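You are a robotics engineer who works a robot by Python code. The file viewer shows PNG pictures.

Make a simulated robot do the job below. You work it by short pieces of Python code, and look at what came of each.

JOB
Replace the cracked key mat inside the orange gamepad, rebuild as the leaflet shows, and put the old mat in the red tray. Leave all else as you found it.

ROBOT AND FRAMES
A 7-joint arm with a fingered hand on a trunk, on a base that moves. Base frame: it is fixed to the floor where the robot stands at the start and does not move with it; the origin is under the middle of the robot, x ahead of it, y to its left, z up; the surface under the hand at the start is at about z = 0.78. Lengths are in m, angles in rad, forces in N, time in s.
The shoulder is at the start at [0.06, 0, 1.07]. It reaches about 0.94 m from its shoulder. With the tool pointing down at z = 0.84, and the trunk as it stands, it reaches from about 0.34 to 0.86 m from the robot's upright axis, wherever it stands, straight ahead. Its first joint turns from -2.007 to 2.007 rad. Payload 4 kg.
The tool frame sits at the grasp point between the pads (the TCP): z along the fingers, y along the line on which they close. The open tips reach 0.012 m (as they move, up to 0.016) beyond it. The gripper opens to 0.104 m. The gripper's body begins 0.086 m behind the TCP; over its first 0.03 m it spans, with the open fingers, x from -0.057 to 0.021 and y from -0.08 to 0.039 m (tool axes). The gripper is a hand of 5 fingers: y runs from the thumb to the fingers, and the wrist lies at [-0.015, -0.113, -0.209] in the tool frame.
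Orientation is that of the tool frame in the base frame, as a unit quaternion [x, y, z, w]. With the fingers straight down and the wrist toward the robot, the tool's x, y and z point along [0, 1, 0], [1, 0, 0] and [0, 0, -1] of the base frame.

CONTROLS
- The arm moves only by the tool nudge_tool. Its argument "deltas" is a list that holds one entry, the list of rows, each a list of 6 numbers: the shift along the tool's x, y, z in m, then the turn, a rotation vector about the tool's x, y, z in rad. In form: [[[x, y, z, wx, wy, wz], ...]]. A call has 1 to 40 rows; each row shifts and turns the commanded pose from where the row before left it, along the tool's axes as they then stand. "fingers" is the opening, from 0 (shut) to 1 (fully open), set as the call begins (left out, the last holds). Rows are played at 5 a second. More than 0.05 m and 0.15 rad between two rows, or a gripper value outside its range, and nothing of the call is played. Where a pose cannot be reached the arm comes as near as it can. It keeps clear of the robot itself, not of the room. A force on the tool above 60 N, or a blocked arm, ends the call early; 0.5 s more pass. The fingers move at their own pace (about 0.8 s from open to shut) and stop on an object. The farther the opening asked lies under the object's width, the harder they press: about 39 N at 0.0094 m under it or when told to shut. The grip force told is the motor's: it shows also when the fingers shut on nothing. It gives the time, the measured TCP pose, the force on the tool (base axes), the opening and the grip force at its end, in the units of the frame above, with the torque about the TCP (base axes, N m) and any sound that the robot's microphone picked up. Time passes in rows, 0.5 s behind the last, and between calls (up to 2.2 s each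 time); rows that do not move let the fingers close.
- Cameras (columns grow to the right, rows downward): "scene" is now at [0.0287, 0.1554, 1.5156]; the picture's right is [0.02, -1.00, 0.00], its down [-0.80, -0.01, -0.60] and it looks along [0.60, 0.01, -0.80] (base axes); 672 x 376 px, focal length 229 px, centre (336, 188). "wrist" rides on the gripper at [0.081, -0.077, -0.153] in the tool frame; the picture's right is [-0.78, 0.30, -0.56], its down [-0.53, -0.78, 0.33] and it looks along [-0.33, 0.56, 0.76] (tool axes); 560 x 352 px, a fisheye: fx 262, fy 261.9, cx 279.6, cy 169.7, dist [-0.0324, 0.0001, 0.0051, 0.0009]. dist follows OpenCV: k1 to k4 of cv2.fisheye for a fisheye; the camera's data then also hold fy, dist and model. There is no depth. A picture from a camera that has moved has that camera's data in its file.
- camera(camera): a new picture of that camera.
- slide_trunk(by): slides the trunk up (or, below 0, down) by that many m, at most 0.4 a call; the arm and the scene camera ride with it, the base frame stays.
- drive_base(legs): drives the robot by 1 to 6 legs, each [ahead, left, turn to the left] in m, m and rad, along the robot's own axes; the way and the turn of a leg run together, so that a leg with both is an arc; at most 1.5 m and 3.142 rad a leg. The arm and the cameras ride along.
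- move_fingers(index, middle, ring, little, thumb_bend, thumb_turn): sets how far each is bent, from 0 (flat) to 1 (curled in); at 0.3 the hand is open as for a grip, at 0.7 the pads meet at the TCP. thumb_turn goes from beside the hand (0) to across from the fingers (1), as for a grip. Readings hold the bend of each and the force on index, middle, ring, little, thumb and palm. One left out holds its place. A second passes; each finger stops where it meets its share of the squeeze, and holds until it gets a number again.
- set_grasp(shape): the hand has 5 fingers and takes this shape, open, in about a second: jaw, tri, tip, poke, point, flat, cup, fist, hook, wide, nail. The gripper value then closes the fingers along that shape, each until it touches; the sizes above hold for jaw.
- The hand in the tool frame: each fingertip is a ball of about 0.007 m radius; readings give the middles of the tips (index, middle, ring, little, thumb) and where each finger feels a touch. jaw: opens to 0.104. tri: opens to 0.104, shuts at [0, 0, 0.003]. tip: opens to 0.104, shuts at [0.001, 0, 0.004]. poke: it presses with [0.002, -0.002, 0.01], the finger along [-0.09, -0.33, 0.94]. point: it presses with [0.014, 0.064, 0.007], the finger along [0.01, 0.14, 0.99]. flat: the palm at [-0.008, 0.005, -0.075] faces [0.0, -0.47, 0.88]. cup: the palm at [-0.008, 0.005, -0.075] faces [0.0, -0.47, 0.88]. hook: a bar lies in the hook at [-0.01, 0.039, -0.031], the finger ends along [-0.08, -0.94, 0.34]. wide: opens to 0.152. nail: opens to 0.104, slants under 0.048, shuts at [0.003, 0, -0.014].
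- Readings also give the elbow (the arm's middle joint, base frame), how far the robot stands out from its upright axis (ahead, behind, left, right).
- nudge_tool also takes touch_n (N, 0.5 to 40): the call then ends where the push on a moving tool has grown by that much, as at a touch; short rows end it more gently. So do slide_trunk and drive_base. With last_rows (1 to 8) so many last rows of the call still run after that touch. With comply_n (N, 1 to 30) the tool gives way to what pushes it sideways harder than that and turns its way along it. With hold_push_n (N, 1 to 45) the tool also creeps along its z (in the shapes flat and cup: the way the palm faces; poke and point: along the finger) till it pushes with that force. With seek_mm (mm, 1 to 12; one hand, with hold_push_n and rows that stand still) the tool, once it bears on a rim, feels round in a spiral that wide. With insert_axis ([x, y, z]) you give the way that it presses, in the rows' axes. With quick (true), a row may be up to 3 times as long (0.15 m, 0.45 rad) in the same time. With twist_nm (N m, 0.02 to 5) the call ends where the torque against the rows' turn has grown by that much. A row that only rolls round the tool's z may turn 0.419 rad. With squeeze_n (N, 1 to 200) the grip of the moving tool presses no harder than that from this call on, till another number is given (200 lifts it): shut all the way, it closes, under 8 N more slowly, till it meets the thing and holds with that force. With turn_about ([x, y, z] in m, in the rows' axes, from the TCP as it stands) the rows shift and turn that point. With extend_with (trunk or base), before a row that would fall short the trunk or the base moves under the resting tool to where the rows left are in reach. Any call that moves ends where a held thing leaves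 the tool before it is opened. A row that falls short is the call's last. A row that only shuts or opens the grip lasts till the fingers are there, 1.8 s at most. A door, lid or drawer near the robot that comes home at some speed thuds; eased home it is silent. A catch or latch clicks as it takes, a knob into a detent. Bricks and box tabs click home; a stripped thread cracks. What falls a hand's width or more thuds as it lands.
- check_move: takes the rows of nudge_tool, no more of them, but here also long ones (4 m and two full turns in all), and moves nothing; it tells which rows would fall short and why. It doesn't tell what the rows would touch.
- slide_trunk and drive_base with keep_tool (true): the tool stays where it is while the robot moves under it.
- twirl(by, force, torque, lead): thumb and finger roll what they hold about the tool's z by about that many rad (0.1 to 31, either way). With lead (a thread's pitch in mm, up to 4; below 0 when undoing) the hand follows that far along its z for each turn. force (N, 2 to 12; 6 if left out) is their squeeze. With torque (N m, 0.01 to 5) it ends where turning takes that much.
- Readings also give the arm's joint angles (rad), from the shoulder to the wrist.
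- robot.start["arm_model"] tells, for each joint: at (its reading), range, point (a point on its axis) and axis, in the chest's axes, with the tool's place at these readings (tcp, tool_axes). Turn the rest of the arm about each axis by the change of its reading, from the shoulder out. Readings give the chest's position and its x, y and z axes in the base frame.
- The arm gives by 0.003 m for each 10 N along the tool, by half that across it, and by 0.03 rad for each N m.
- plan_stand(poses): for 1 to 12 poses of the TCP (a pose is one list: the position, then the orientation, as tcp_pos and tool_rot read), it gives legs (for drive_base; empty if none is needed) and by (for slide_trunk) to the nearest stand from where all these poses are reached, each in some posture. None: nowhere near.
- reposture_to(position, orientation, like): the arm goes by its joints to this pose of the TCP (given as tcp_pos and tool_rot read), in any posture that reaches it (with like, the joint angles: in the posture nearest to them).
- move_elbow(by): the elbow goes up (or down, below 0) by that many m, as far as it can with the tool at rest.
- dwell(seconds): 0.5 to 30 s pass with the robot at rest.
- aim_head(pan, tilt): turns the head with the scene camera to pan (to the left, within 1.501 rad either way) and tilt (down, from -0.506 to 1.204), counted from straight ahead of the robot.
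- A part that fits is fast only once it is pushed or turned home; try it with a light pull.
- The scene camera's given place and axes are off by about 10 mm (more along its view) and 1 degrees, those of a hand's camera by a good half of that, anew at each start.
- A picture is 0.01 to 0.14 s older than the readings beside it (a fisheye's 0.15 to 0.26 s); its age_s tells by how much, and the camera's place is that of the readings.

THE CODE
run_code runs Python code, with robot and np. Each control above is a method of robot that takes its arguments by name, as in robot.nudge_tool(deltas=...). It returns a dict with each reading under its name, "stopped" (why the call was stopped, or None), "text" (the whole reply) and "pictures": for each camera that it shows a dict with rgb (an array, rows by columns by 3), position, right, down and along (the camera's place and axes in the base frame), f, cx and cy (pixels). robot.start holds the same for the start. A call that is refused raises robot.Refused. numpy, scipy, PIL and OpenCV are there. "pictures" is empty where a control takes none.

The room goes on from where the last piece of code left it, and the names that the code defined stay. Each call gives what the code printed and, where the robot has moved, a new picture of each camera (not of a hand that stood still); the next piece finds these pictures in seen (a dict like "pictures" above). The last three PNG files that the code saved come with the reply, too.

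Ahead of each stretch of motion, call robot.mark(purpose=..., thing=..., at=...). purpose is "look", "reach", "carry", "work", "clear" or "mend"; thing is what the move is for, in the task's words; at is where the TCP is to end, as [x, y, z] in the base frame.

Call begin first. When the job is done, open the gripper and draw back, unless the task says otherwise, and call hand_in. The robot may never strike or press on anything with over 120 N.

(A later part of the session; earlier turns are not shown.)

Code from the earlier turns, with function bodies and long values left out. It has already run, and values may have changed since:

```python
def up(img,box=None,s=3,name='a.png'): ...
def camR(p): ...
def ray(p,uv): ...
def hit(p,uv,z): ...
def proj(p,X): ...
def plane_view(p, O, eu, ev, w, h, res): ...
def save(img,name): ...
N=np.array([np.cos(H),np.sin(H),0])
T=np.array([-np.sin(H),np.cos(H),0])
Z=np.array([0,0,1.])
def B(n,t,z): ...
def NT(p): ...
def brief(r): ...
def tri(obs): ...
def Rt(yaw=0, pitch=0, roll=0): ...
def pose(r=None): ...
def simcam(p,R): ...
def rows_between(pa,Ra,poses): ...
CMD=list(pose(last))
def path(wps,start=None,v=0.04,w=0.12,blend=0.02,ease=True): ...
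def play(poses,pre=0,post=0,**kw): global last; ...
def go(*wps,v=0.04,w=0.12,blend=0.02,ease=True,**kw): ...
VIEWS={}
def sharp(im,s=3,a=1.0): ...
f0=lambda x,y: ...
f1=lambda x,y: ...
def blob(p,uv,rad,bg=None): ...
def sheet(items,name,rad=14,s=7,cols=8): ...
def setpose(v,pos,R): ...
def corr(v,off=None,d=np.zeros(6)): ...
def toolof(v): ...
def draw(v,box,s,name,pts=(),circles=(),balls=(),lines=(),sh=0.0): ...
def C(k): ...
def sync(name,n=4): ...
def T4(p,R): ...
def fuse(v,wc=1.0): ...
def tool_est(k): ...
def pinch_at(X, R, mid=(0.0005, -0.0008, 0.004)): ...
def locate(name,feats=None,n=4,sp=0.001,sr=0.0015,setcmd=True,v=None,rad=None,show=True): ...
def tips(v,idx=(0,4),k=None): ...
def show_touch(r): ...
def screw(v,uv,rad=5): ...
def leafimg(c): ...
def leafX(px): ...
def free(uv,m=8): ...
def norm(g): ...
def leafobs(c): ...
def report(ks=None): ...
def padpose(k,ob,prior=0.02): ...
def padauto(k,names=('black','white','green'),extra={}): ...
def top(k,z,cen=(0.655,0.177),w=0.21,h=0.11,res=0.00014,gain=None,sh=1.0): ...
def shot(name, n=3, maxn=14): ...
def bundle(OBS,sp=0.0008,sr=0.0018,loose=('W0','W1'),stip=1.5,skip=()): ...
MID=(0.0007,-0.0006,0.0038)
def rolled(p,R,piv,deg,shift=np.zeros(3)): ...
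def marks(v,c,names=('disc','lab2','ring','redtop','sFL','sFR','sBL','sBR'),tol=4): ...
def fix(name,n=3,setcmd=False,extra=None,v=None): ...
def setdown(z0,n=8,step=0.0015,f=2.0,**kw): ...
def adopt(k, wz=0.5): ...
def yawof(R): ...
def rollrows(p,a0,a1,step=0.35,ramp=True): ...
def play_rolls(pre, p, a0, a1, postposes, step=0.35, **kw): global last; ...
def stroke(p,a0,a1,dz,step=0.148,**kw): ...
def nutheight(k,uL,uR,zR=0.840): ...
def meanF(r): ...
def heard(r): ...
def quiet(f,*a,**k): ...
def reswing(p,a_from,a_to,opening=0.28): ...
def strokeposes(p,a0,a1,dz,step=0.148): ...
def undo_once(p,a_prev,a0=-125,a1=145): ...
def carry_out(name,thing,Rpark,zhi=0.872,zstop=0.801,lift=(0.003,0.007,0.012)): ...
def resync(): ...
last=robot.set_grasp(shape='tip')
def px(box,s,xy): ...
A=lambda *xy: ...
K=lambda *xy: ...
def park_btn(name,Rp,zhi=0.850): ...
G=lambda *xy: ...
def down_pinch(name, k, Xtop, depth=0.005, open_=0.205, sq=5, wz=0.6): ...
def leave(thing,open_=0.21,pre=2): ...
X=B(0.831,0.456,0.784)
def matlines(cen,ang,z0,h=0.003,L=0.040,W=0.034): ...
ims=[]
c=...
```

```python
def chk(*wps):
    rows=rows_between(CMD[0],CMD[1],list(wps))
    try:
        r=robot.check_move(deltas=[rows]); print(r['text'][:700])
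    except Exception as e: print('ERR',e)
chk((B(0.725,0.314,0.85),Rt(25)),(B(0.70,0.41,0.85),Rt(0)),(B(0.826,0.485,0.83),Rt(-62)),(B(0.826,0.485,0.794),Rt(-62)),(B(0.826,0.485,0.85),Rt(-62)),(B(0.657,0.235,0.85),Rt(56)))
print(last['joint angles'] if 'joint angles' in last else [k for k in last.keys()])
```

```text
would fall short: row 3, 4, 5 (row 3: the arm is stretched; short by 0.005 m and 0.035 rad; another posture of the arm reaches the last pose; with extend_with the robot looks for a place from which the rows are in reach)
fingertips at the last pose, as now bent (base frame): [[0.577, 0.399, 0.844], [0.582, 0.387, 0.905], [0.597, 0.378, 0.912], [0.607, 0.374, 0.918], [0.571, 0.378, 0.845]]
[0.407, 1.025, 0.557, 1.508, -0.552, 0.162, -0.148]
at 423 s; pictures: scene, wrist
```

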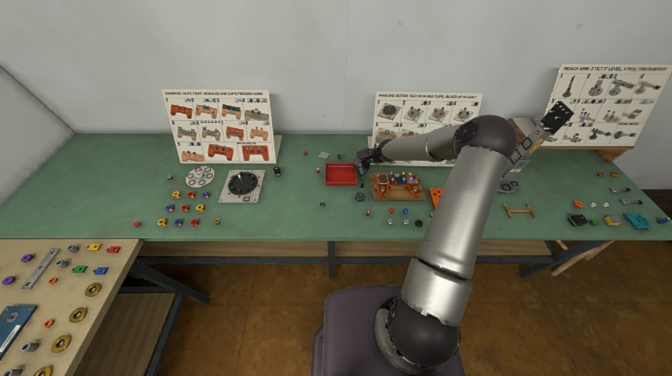

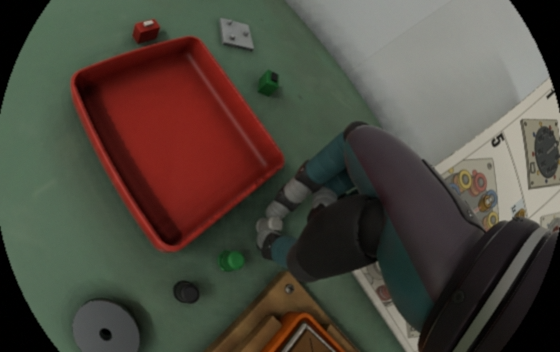

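```python
for ro in (6,9,12):
    R=Rt(-62,0,ro); print(ro,'wrist',NT(B(0.826,0.485,0.794)+R@np.array([-0.015,-0.113,-0.209])))
    chk((B(0.725,0.314,0.85),Rt(25)),(B(0.70,0.41,0.85),Rt(0)),(B(0.826,0.485,0.83),R),(B(0.826,0.485,0.794),R),(B(0.826,0.485,0.85),R),(B(0.657,0.235,0.85),Rt(56,0,ro)),(B(0.657,0.235,0.825),Rt(56,0,ro)))
print([l for l in last['text'].split('\n')])
```

```text
6 wrist [0.7405 0.5675 1.0003]
every row is in reach
fingertips at the last pose, as now bent (base frame): [[0.577, 0.4, 0.82], [0.588, 0.385, 0.879], [0.603, 0.375, 0.884], [0.614, 0.372, 0.888], [0.57, 0.378, 0.82]]
9 wrist [0.731  0.5625 0.9981]
every row is in reach
fingertips at the last pose, as now bent (base frame): [[0.576, 0.4, 0.82], [0.59, 0.384, 0.878], [0.606, 0.374, 0.882], [0.617, 0.371, 0.886], [0.57, 0.379, 0.82]]
12 wrist [0.7216 0.5575 0.9953]
every row is in reach
fingertips at the last pose, as now bent (base frame): [[0.576, 0.4, 0.82], [0.593, 0.383, 0.878], [0.608, 0.373, 0.88], [0.62, 0.369, 0.884], [0.57, 0.378, 0.82]]
['time: 423.4', 'tcp_pos: [0.6216, 0.4845, 0.7955]', 'tool_rot: [0.426, 0.905, -0.001, 0.001]', 'wrist_force: [0.2, 0.1, 0.4]', 'wrist_torque: [0.01, -0.02, -0.04]', 'finger_gap: 0.0073', 'grip_force: 5.3', 'shape: tip', 'bend: [0.67, 1.0, 1.0, 1.0, 0.65, 1.0]', 'finger forces: [5.4, 0.0, 0.0, 0.1, 5.4, 0.0]', 'fingertips: [[0.001, 0.0076, 0.0037], [-0.008, -0.0019, -0.0571], [-0.0249, -0.0064, -0.0634], [-0.036, -0.0059, -0.0689], [-0.0002, -0.0142, 0.0025]]', 'touch: [[0.001, 0.0031, 0.0038], -, -, -, [0.0008, -0.0089, 0.003]]', 'joint angles: [0.407, 1.025, 0.557, 1.508, -0.552, 0.162, -0.148]', 'elbow: [0.3437, 0.2481, 1.2467]', "joints allow a turn about the tool's z of: [2.793, -1.92]", 'trunk travel left (down, up): [-0.645, 0.345]', 'robot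 x, y, heading: [-0.0103, 0.2806, 0.245]', 'stands out: [0.715, 0.276, 0.276, 0.276]', 'chest position: [-0.0097, 0.281, 1.0646]', 'chest axes: [[0.9698, 0.2441, -0.0019], [-0.2441, 0.9698, -0.0003], [0.0018, 0.0007, 1.0]]', 'head pan, tilt: [0.017, 0.92]', "stopped in row 7: the force on the tool changed by as much as was asked; the commanded pose now lies on the row's line, as far along as the tool got"]
at 423 s; pictures: scene, wrist
```

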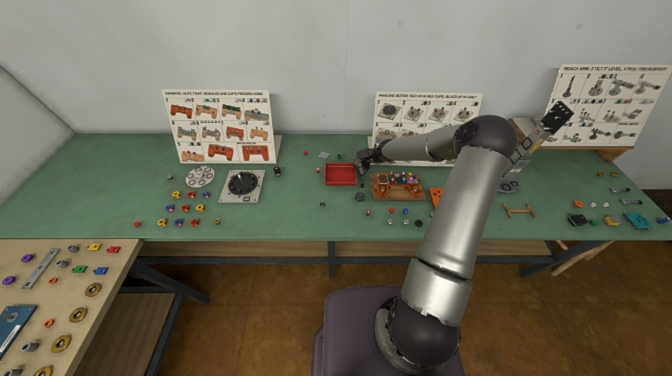

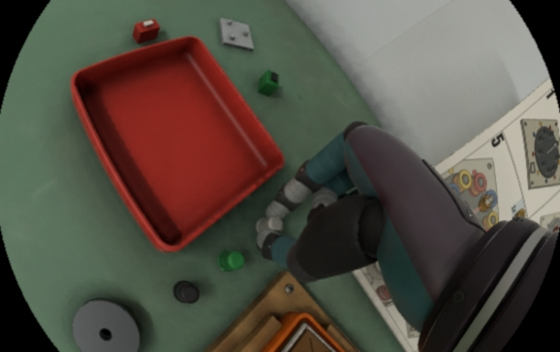

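```python
p=CMD[0].copy()
r=leave('white button',0.215)
Rm=Rt(57,0,9); pm,_=pinch_at(B(0.6558,0.2355,0.822),Rm,MID)
robot.mark(purpose='reach',thing='cracked key mat',at=list(pm))
r=go((p+Z*0.052,Rt(30,0,2)),(pm+Z*0.028,Rm),(pm+Z*0.012,Rm),v=0.03,w=0.14,blend=0.012,post=1,fingers=0.30)
c=fix('preM',n=6)
t_=tips(c,k='preM'); print([NT(x[0]) for x in t_], r['fingertips'])
draw(c,(215,165,335,275),9,'a.png',sh=0.8,balls=t_)
save(top('preM',0.815,cen=(0.6625,0.235),w=0.07,h=0.07,res=0.00007,gain=0.6),'b.png')
```

```text
t 425.6 stop None tcp(nt) [0.7247 0.3127 0.813 ] F [0.9, 0.8, 0.8] Tq [0.03, -0.02, 0.0] gap 0.0233 grip 0.0 ff [0.0, 0.0, 0.0, 0.0, 0.0, 0.1]
   meas-cmd mm [-1.3 -1.3 -0.5] rot [ 0.05 -0.15  0.02] rows 5
t 428.2 stop None tcp(nt) [0.6561 0.233  0.8372] F [-0.3, 0.7, 0.5] Tq [-0.01, 0.02, 0.0] gap 0.0295 grip 0.0 ff [0.1, 0.0, 0.0, 0.1, 0.0, 0.1]
   meas-cmd mm [-1.1 -2.3 -0.4] rot [-0.09 -0.27 -0.04] rows 9
preM tool [0.6567 0.235  0.8374] est-cmd mm [-0.53 -0.27 -0.29] deg [-0.03 -0.12  0.04] n 3 rms 0.03 {'disc': np.float64(0.0), 'lab2': np.float64(0.1), 'redtop': np.float64(0.0)}
[array([0.6687, 0.2545, 0.8339]), array([0.6448, 0.2151, 0.834 ])] [[0.0, 0.0229, 0.0035], [-0.0085, -0.0039, -0.0472], [-0.0253, -0.0067, -0.0552], [-0.0365, -0.008, -0.0615], [-0.0014, -0.0232, 0.0032]]
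at 428 s; pictures: scene, wrist, a.png, b.png
```

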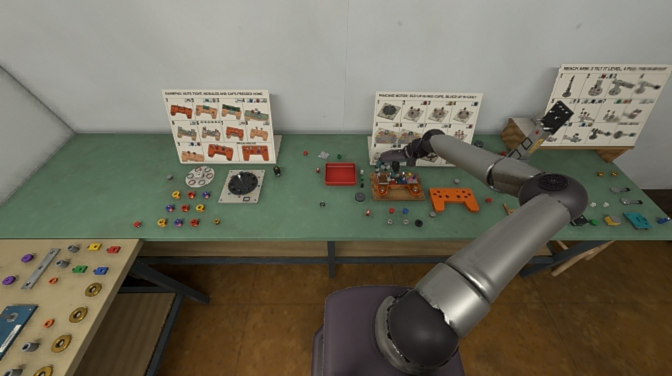

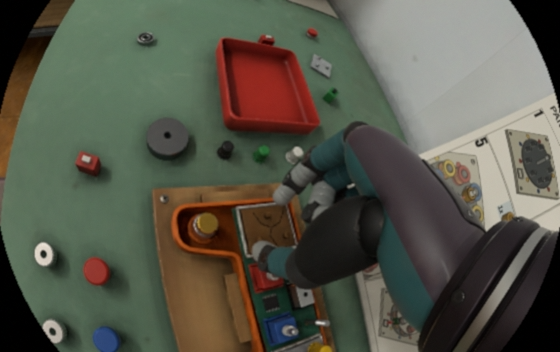

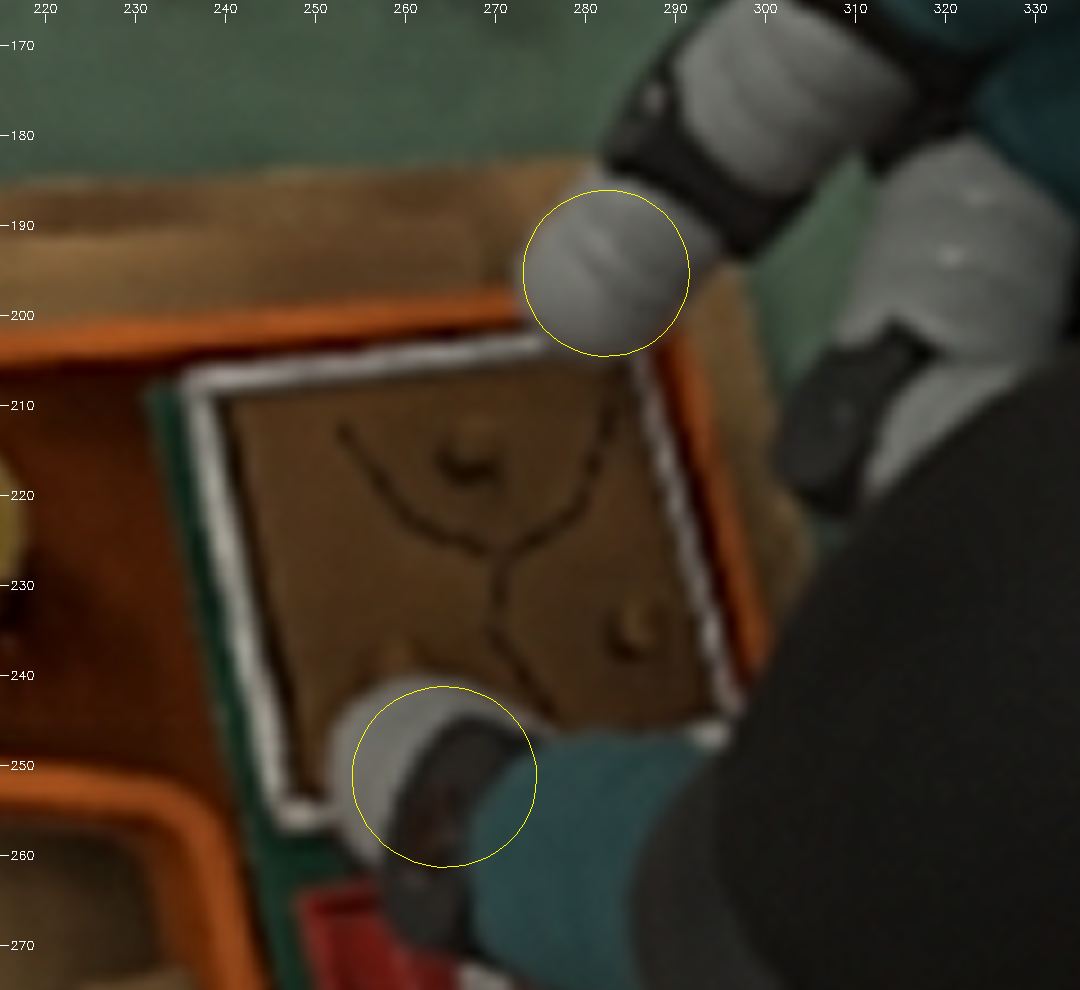

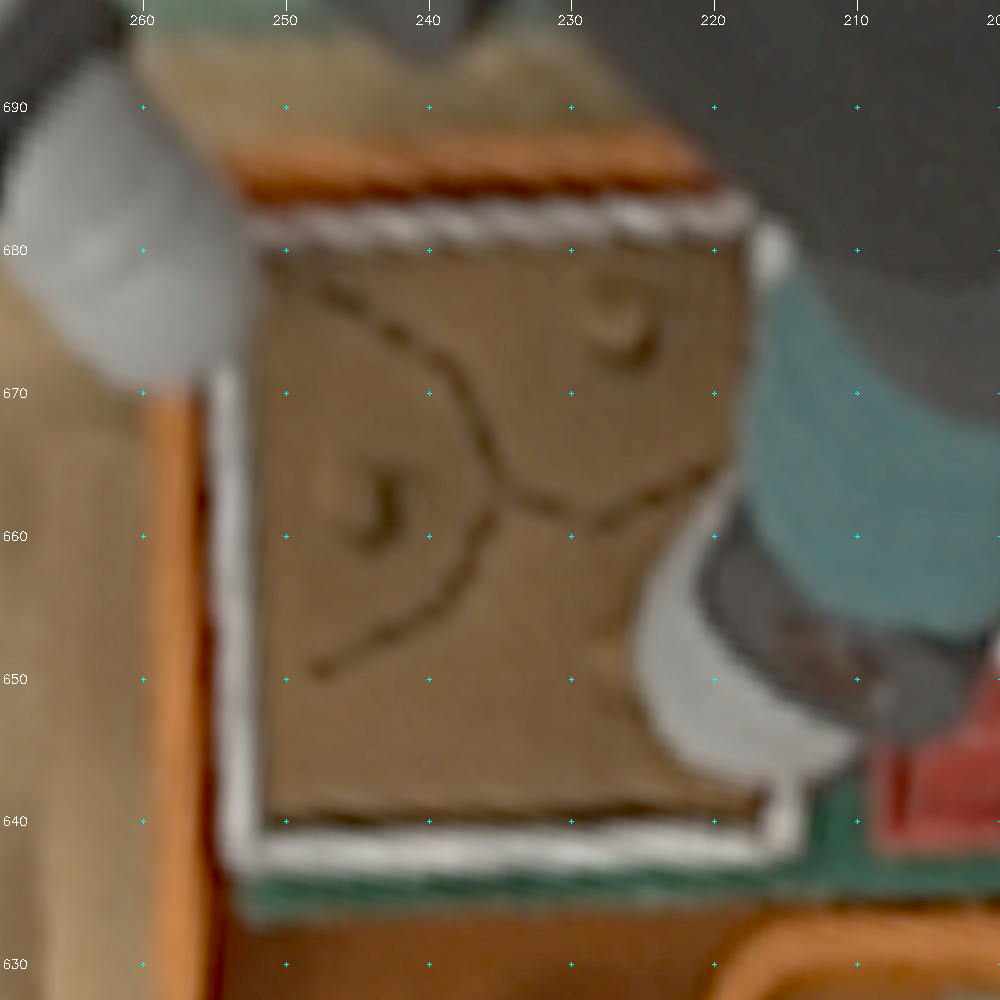

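```python
MIDM=np.array([0.0003,-0.0005,0.0035])
pe,Re=tool_est('preM'); Rm=Rt(58.5,0,9)
d=B(0.6555,0.2349,0.8225)-(pe+Re@MIDM); print(NT(d)*1000)
p1=CMD[0]+d; h=-d[2]
r=play([(p1+Z*h*f,Rm) for f in (0.8,0.5,0.25,0.08,0.0)],post=1,fingers=0.265); show_touch(r)
c=fix('atM',n=4)
t_=tips(c,k='atM'); print([NT(x[0]) for x in t_])
draw(c,(225,170,315,260),10,'a.png',sh=0.8,balls=t_);
```

```text
[ -0.1981  -0.1725 -11.4421]
t 429.7 stop None tcp(nt) [0.6564 0.2346 0.826 ] F [0.5, -1.0, 3.0] Tq [0.07, -0.04, -0.06] gap 0.0285 grip 0.1 ff [3.4, 0.1, 0.0, 0.1, 0.1, 0.0]
   meas-cmd mm [-0.6 -0.5 -0.2] rot [-0.31 -0.14  0.05] rows 6
   > touch: [[-0.0045, 0.0215, 0.0109], -, -, -, -]
   fingertips: [[0.0002, 0.0197, 0.0041], [-0.0085, -0.0039, -0.0472], [-0.0253, -0.0067, -0.0552], [-0.0365, -0.008, -0.0615], [0.0002, -0.0213, 0.003]]
   touch: [[-0.0045, 0.0215, 0.0109], -, -, -, -]
atM tool [0.6562 0.2363 0.8271] est-cmd mm [-0.79  1.21  0.93] deg [ 0.11 -0.11 -0.04] n 3 rms 0.10 {'disc': np.float64(0.1), 'lab2': np.float64(0.2), 'redtop': np.float64(0.0)}
[array([0.6658, 0.2536, 0.8232]), array([0.6445, 0.2185, 0.8241])]
at 430 s; pictures: scene, wrist, a.png
```

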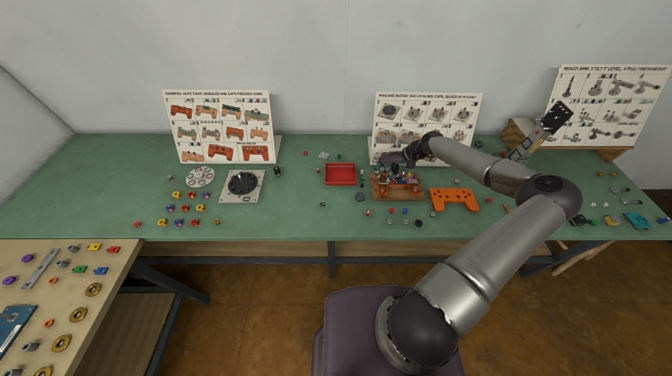

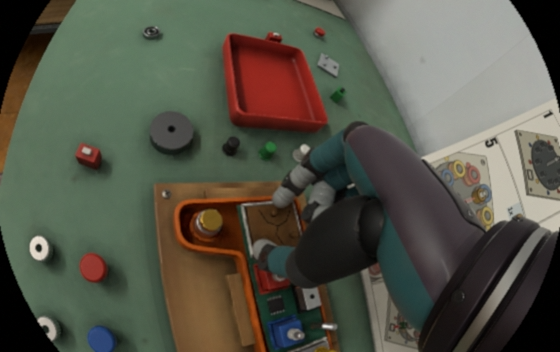

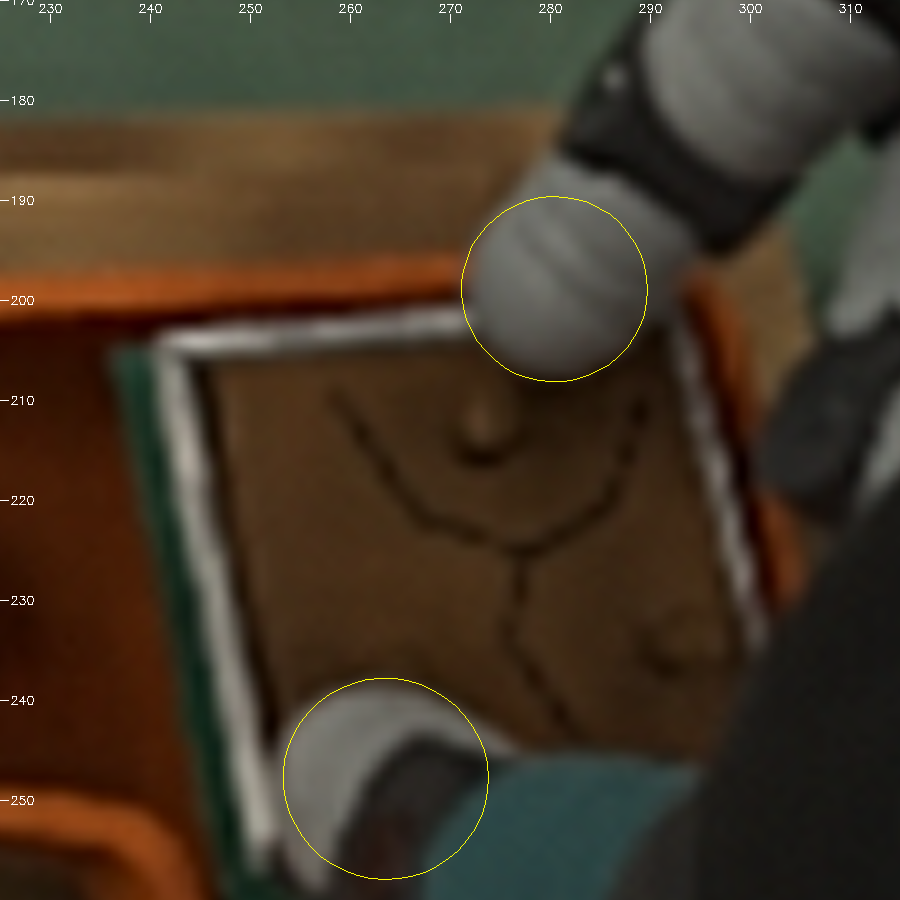

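```python
r=play([],post=5,fingers=0.0,squeeze_n=6,hold_push_n=4); show_touch(r)
c=fix('gripM',n=4)
t_=tips(c,k='gripM'); print([NT(x[0]) for x in t_])
draw(c,(225,170,315,260),10,'a.png',sh=0.8,balls=t_);
```

```text
t 431.6 stop None tcp(nt) [0.6564 0.2363 0.8284] F [-1.1, 1.3, 6.2] Tq [-0.03, 0.01, 0.02] gap 0.0141 grip 6.2 ff [5.4, 0.0, 0.0, 0.0, 4.7, 0.0]
   meas-cmd mm [-0.6  1.1  2.2] rot [-0.3  -0.14 -0.07] rows 5
   > mean force: [0.26, 1.51, 5.22]
   > touch: [[-0.0015, 0.009, 0.0101], -, -, -, [-0.0005, -0.0147, 0.0089]]
   fingertips: [[0.0012, 0.0099, 0.0043], [-0.0086, -0.0037, -0.053], [-0.0247, -0.0058, -0.0607], [-0.0364, -0.0082, -0.0679], [0.0009, -0.0144, 0.002]]
   touch: [[-0.0015, 0.009, 0.0101], -, -, -, [-0.0005, -0.0147, 0.0089]]
gripM tool [0.6563 0.2374 0.8291] est-cmd mm [-0.68  2.23  2.86] deg [ 0.16 -0.1   0.01] n 3 rms 0.12 {'disc': np.float64(0.1), 'lab2': np.float64(0.2), 'redtop': np.float64(0.1)}
[array([0.6599, 0.2468, 0.825 ]), array([0.6478, 0.2257, 0.8272])]
at 432 s; pictures: scene, wrist, a.png
```

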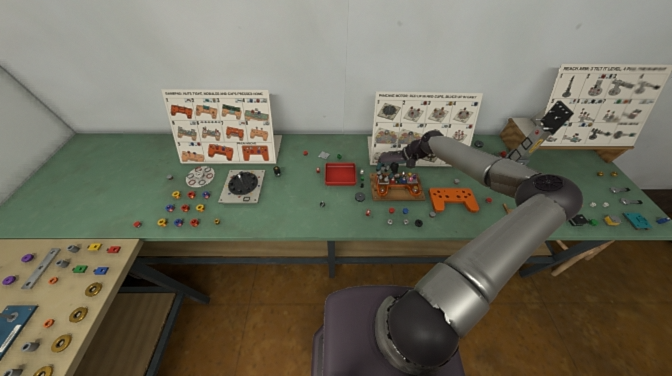

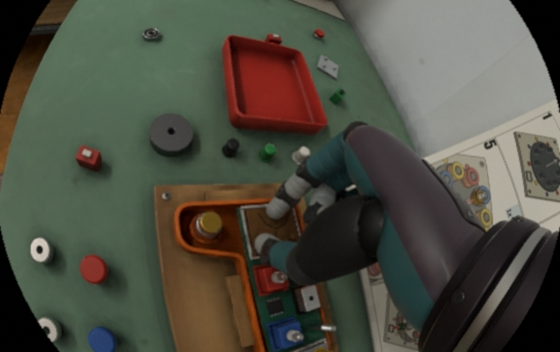

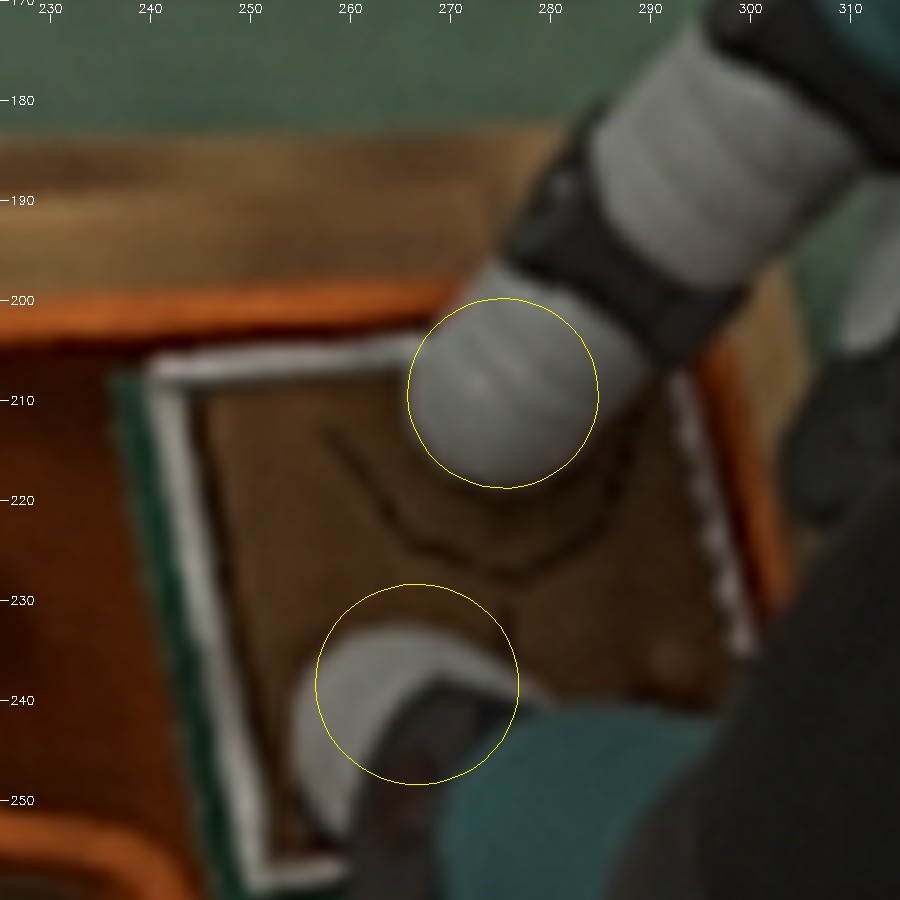

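```python
a=top('setS',0.815,cen=(0.6625,0.118),w=0.07,h=0.07,res=0.0001,gain=0.7)
b=top('openA',0.815,cen=(0.6625,0.235),w=0.07,h=0.07,res=0.0001,gain=0.6)
save(np.hstack([a,b]),'a.png')
a=top('setG',0.815,cen=(0.6625,0.235),w=0.07,h=0.07,res=0.0001,gain=0.6)
b=top('preW',0.815,cen=(0.6625,0.235),w=0.07,h=0.07,res=0.0001,gain=0.6)
save(np.hstack([a,b]),'b.png')
for k in ['setS','openA','setG','preW']: print(k,NT(C(k)['position']))
v=shot('gripM2',6); up(v['rgb'],(235,160,325,270),10,'c.png')
```

```text
setS [0.5262 0.0422 0.9453]
openA [0.5711 0.1683 1.0275]
setG [0.5815 0.3461 0.9438]
preW [0.573  0.2673 0.9974]
at 432 s; pictures: a.png, b.png, c.png
```

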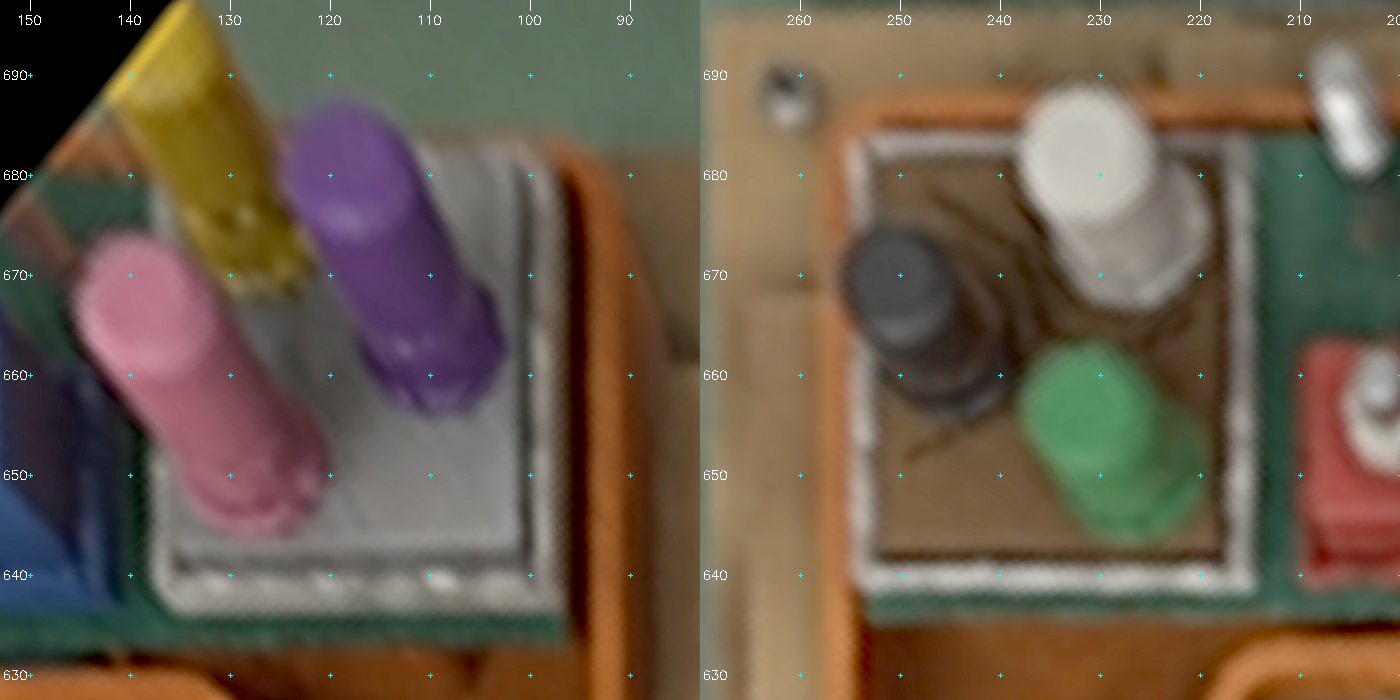

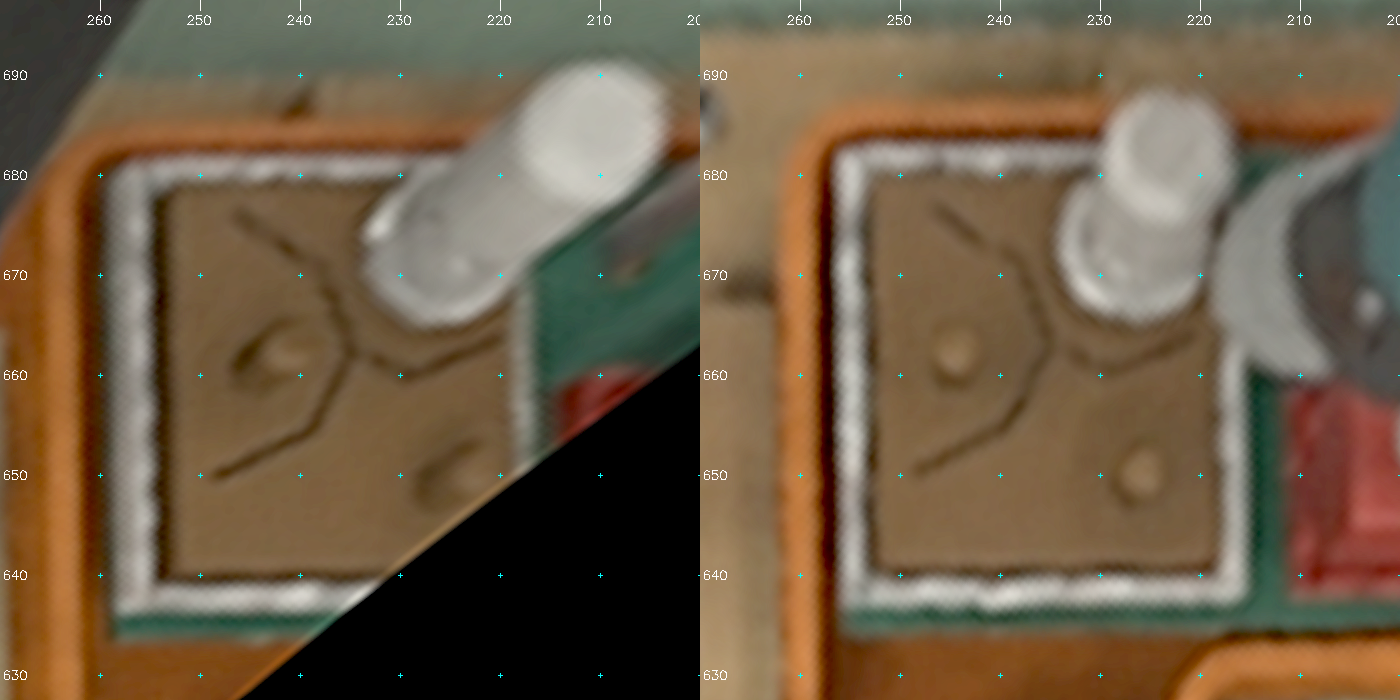

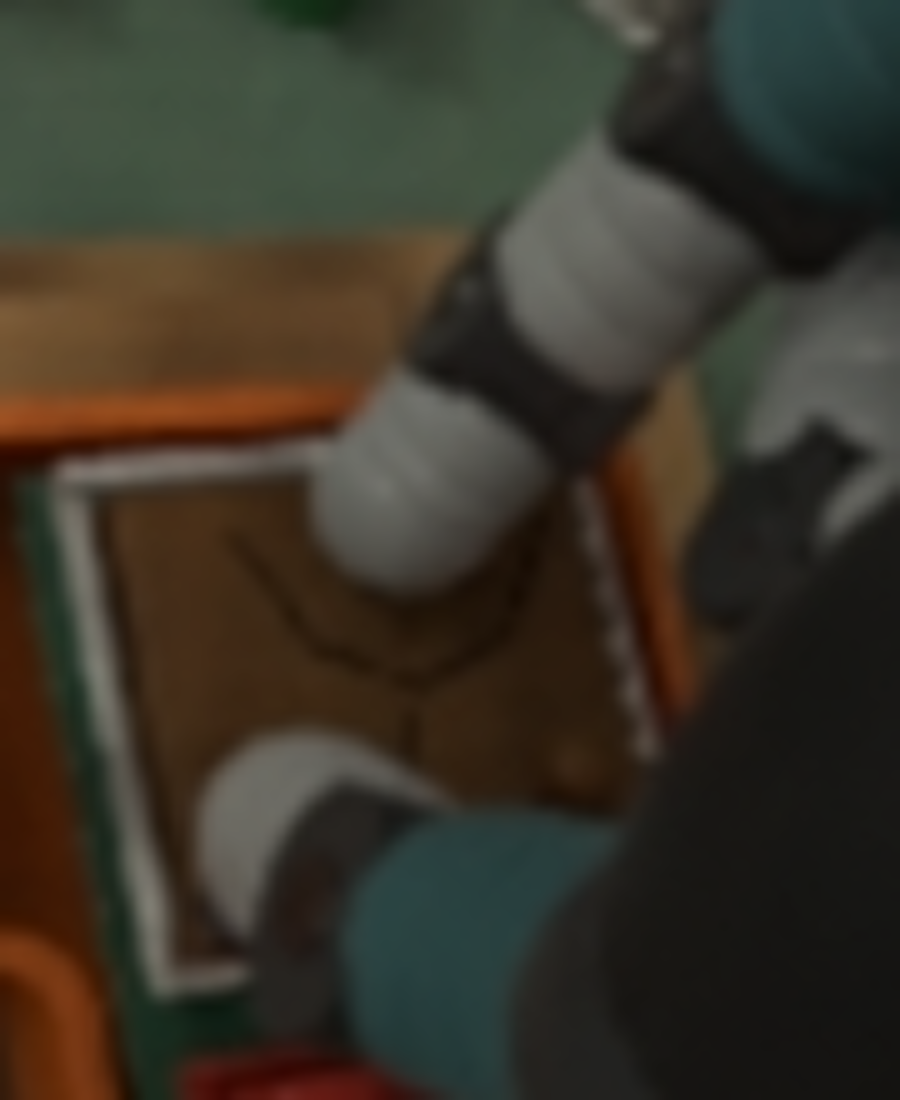

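```python
CMD[0]=CMD[0]+Z*0.001
p,R=CMD[0].copy(),CMD[1].copy()
Rn=Rt(92)
robot.mark(purpose='mend',thing='cracked key mat',at=list(B(0.661,0.2435,0.852)))
r=play([(p+Z*0.003,R)]+path([(p+Z*0.014,R),(B(0.661,0.2435,0.852),Rn)],start=(p+Z*0.003,R),v=0.03,w=0.14,blend=0.006),fingers=0.27,squeeze_n=20)
last=robot.set_grasp(shape='nail'); print(last['fingertips'],last['finger_gap'],last['bend'])
robot.mark(purpose='reach',thing='cracked key mat',at=list(B(0.661,0.2435,0.814)))
r=play([(B(0.661,0.2435,z_),Rn) for z_ in (0.851,0.848,0.843,0.837,0.832,0.830)],post=1,fingers=0.15); show_touch(r); print(r['bend'])
c=fix('preN',n=6)
t_=tips(c,k='preN'); print([NT(x[0]) for x in t_])
draw(c,(225,150,345,270),9,'a.png',sh=0.8,balls=t_);
```

```text
t 433.8 stop None tcp(nt) [0.6588 0.2439 0.851 ] F [-0.2, 0.7, -0.4] Tq [0.01, 0.01, -0.03] gap 0.0292 grip 0.1 ff [0.1, 0.0, 0.1, 0.0, 0.1, 0.0]
   meas-cmd mm [-2.2  0.4 -1. ] rot [ 0.02 -0.11 -0.18] rows 8
[[-0.0006, 0.0576, 0.0019], [-0.0099, -0.0037, -0.047], [-0.0248, -0.0072, -0.055], [-0.036, -0.0082, -0.0618], [-0.0001, -0.059, 0.002]] 0.0921 [0.32, 0.93, 0.95, 0.96, 0.33, 0.97]
t 437.8 stop None tcp(nt) [0.6597 0.2417 0.8289] F [0.2, -0.6, -0.5] Tq [0.0, 0.01, -0.02] gap 0.0148 grip 0.1 ff [0.0, 0.1, 0.0, 0.1, 0.0, 0.0]
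   meas-cmd mm [-1.3 -1.8 -1.1] rot [-0.1  -0.13 -0.18] rows 7
   fingertips: [[0.003, 0.0146, -0.014], [-0.0099, -0.0037, -0.047], [-0.0248, -0.0072, -0.055], [-0.036, -0.0082, -0.0618], [0.0036, -0.0157, -0.015]]
[0.73, 0.93, 0.95, 0.96, 0.5, 1.0]
preN tool [0.6597 0.2444 0.83  ] est-cmd mm [-1.25  0.89 -0.02] deg [ 0.12  0.07 -0.05] n 3 rms 0.39 {'disc': np.float64(0.4), 'lab2': np.float64(0.3)}
[array([0.6563, 0.2589, 0.844 ]), array([0.6567, 0.2285, 0.845 ])]
at 438 s; pictures: scene, wrist, a.png
```

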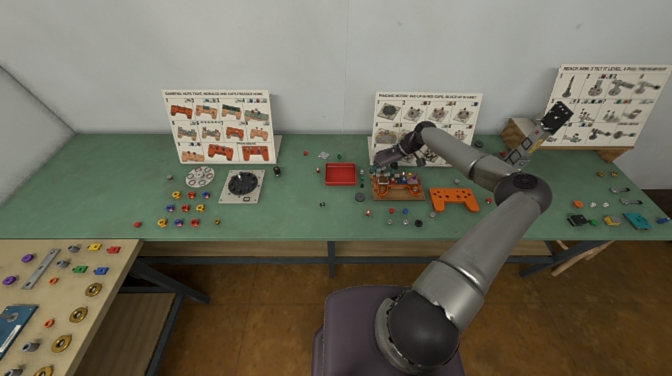

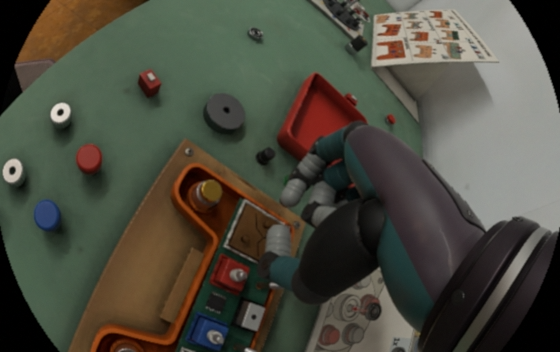

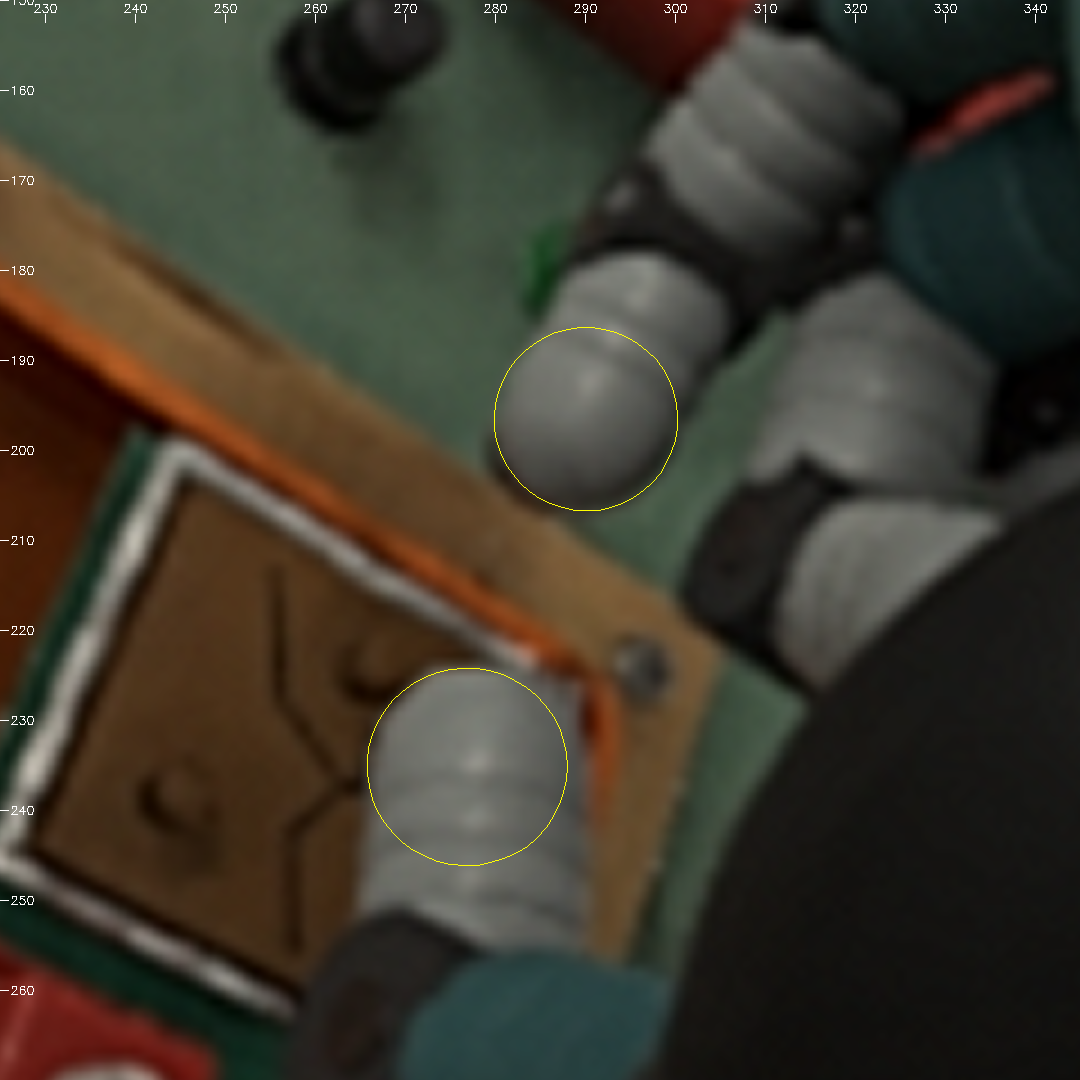

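```python
c=C('preN'); pe,Re=tool_est('preN')
def toolhit(c,k,uv,x):
    pe,Re=tool_est(k); o=Re.T@(c['position']-pe); d=Re.T@ray(c,uv)[0]; return o+d*(x-o[0])/d[0]
for x in (0.010,0.013): print('thumb pin',toolhit(c,'preN',(265.5,262),x).round(4),'index pin',toolhit(c,'preN',(294,172),x).round(4),'nail corner',toolhit(c,'preN',(279.5,203),x-0.003).round(4))
draw(c,(205,190,345,330),7.5,'a.png',sh=0.8)
save(top('preN',0.815,cen=(0.6625,0.225),w=0.08,h=0.07,res=0.00007,gain=0.6),'b.png')
```

```text
thumb pin [ 0.01   -0.0376 -0.0244] index pin [ 0.01    0.0285 -0.0209] nail corner [ 0.007   0.008  -0.0101]
thumb pin [ 0.013  -0.0392 -0.0299] index pin [ 0.013   0.0241 -0.0266] nail corner [ 0.01    0.0046 -0.0159]
at 438 s; pictures: a.png, b.png
```

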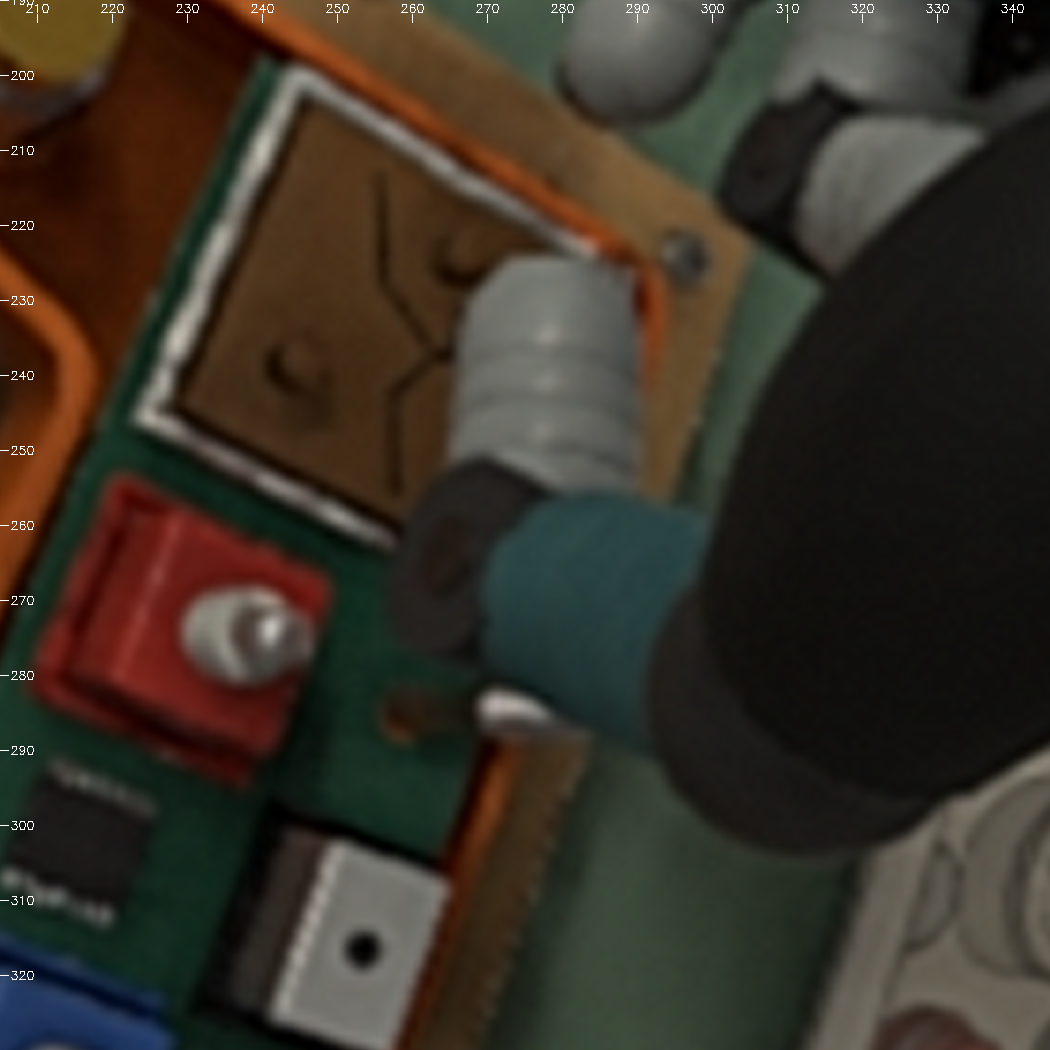

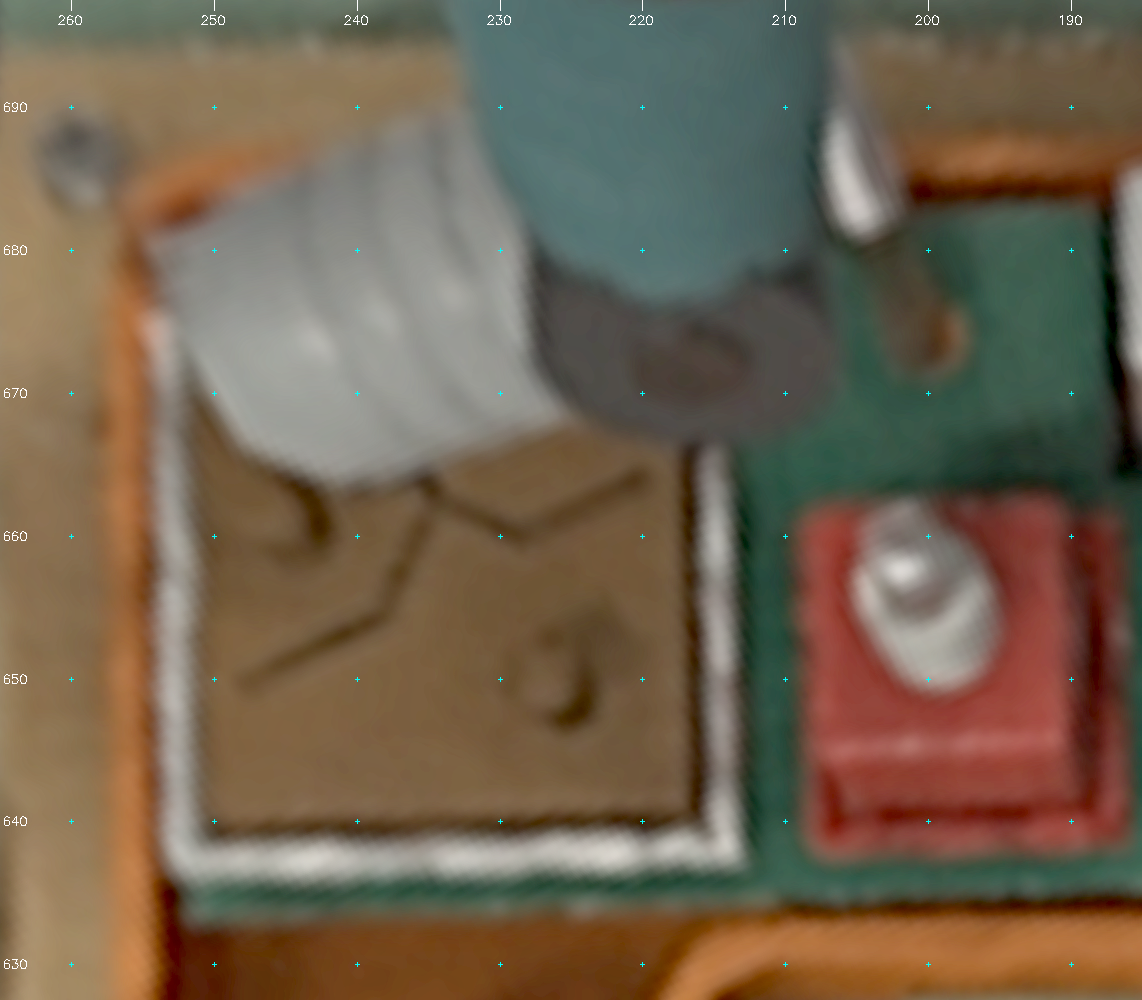

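```python
MIDN=np.array([0.0033,-0.0005,-0.0145])
pe,Re=tool_est('preN')
d=B(0.6608,0.2437,0.8237)-(pe+Re@MIDN); print(NT(d)*1000)
p1=CMD[0]+d; h=-d[2]
r=play([(p1+Z*h*f,Rn) for f in (0.85,0.6,0.35,0.15,0.04,0.0)],post=1,fingers=0.09); show_touch(r)
c=fix('atN',n=6)
t_=tips(c,k='atN'); print([NT(x[0]) for x in t_])
draw(c,(245,175,325,255),12,'a.png',sh=0.8,balls=t_,circles=[(B(0.6608,0.2440,0.8145),0.0025),(B(0.6608,0.2440,0.8185),0.0022),(B(0.6492,0.2256,0.8145),0.0025)]);
```

```text
[  4.3163  -0.0504 -20.7821]
t 439.2 stop None tcp(nt) [0.6649 0.2416 0.8082] F [0.1, -0.7, -0.4] Tq [0.02, -0.01, 0.01] gap 0.0098 grip 0.1 ff [0.1, 0.0, 0.0, 0.0, 0.0, 0.0]
   meas-cmd mm [-0.4 -1.9 -1. ] rot [-0.11 -0.02 -0.18] rows 7
   fingertips: [[0.0025, 0.0118, -0.014], [-0.0076, -0.004, -0.0466], [-0.0248, -0.0072, -0.055], [-0.0369, -0.0083, -0.0616], [0.0014, -0.0131, -0.0149]]
atN tool [0.6641 0.2441 0.8104] est-cmd mm [-1.24  0.69  1.22] deg [0.07 0.04 0.1 ] n 3 rms 0.16 {'disc': np.float64(0.1), 'lab2': np.float64(0.2), 'redtop': np.float64(0.1)}
[array([0.6612, 0.2558, 0.8245]), array([0.6632, 0.231 , 0.8253])]
at 439 s; pictures: scene, wrist, a.png
```

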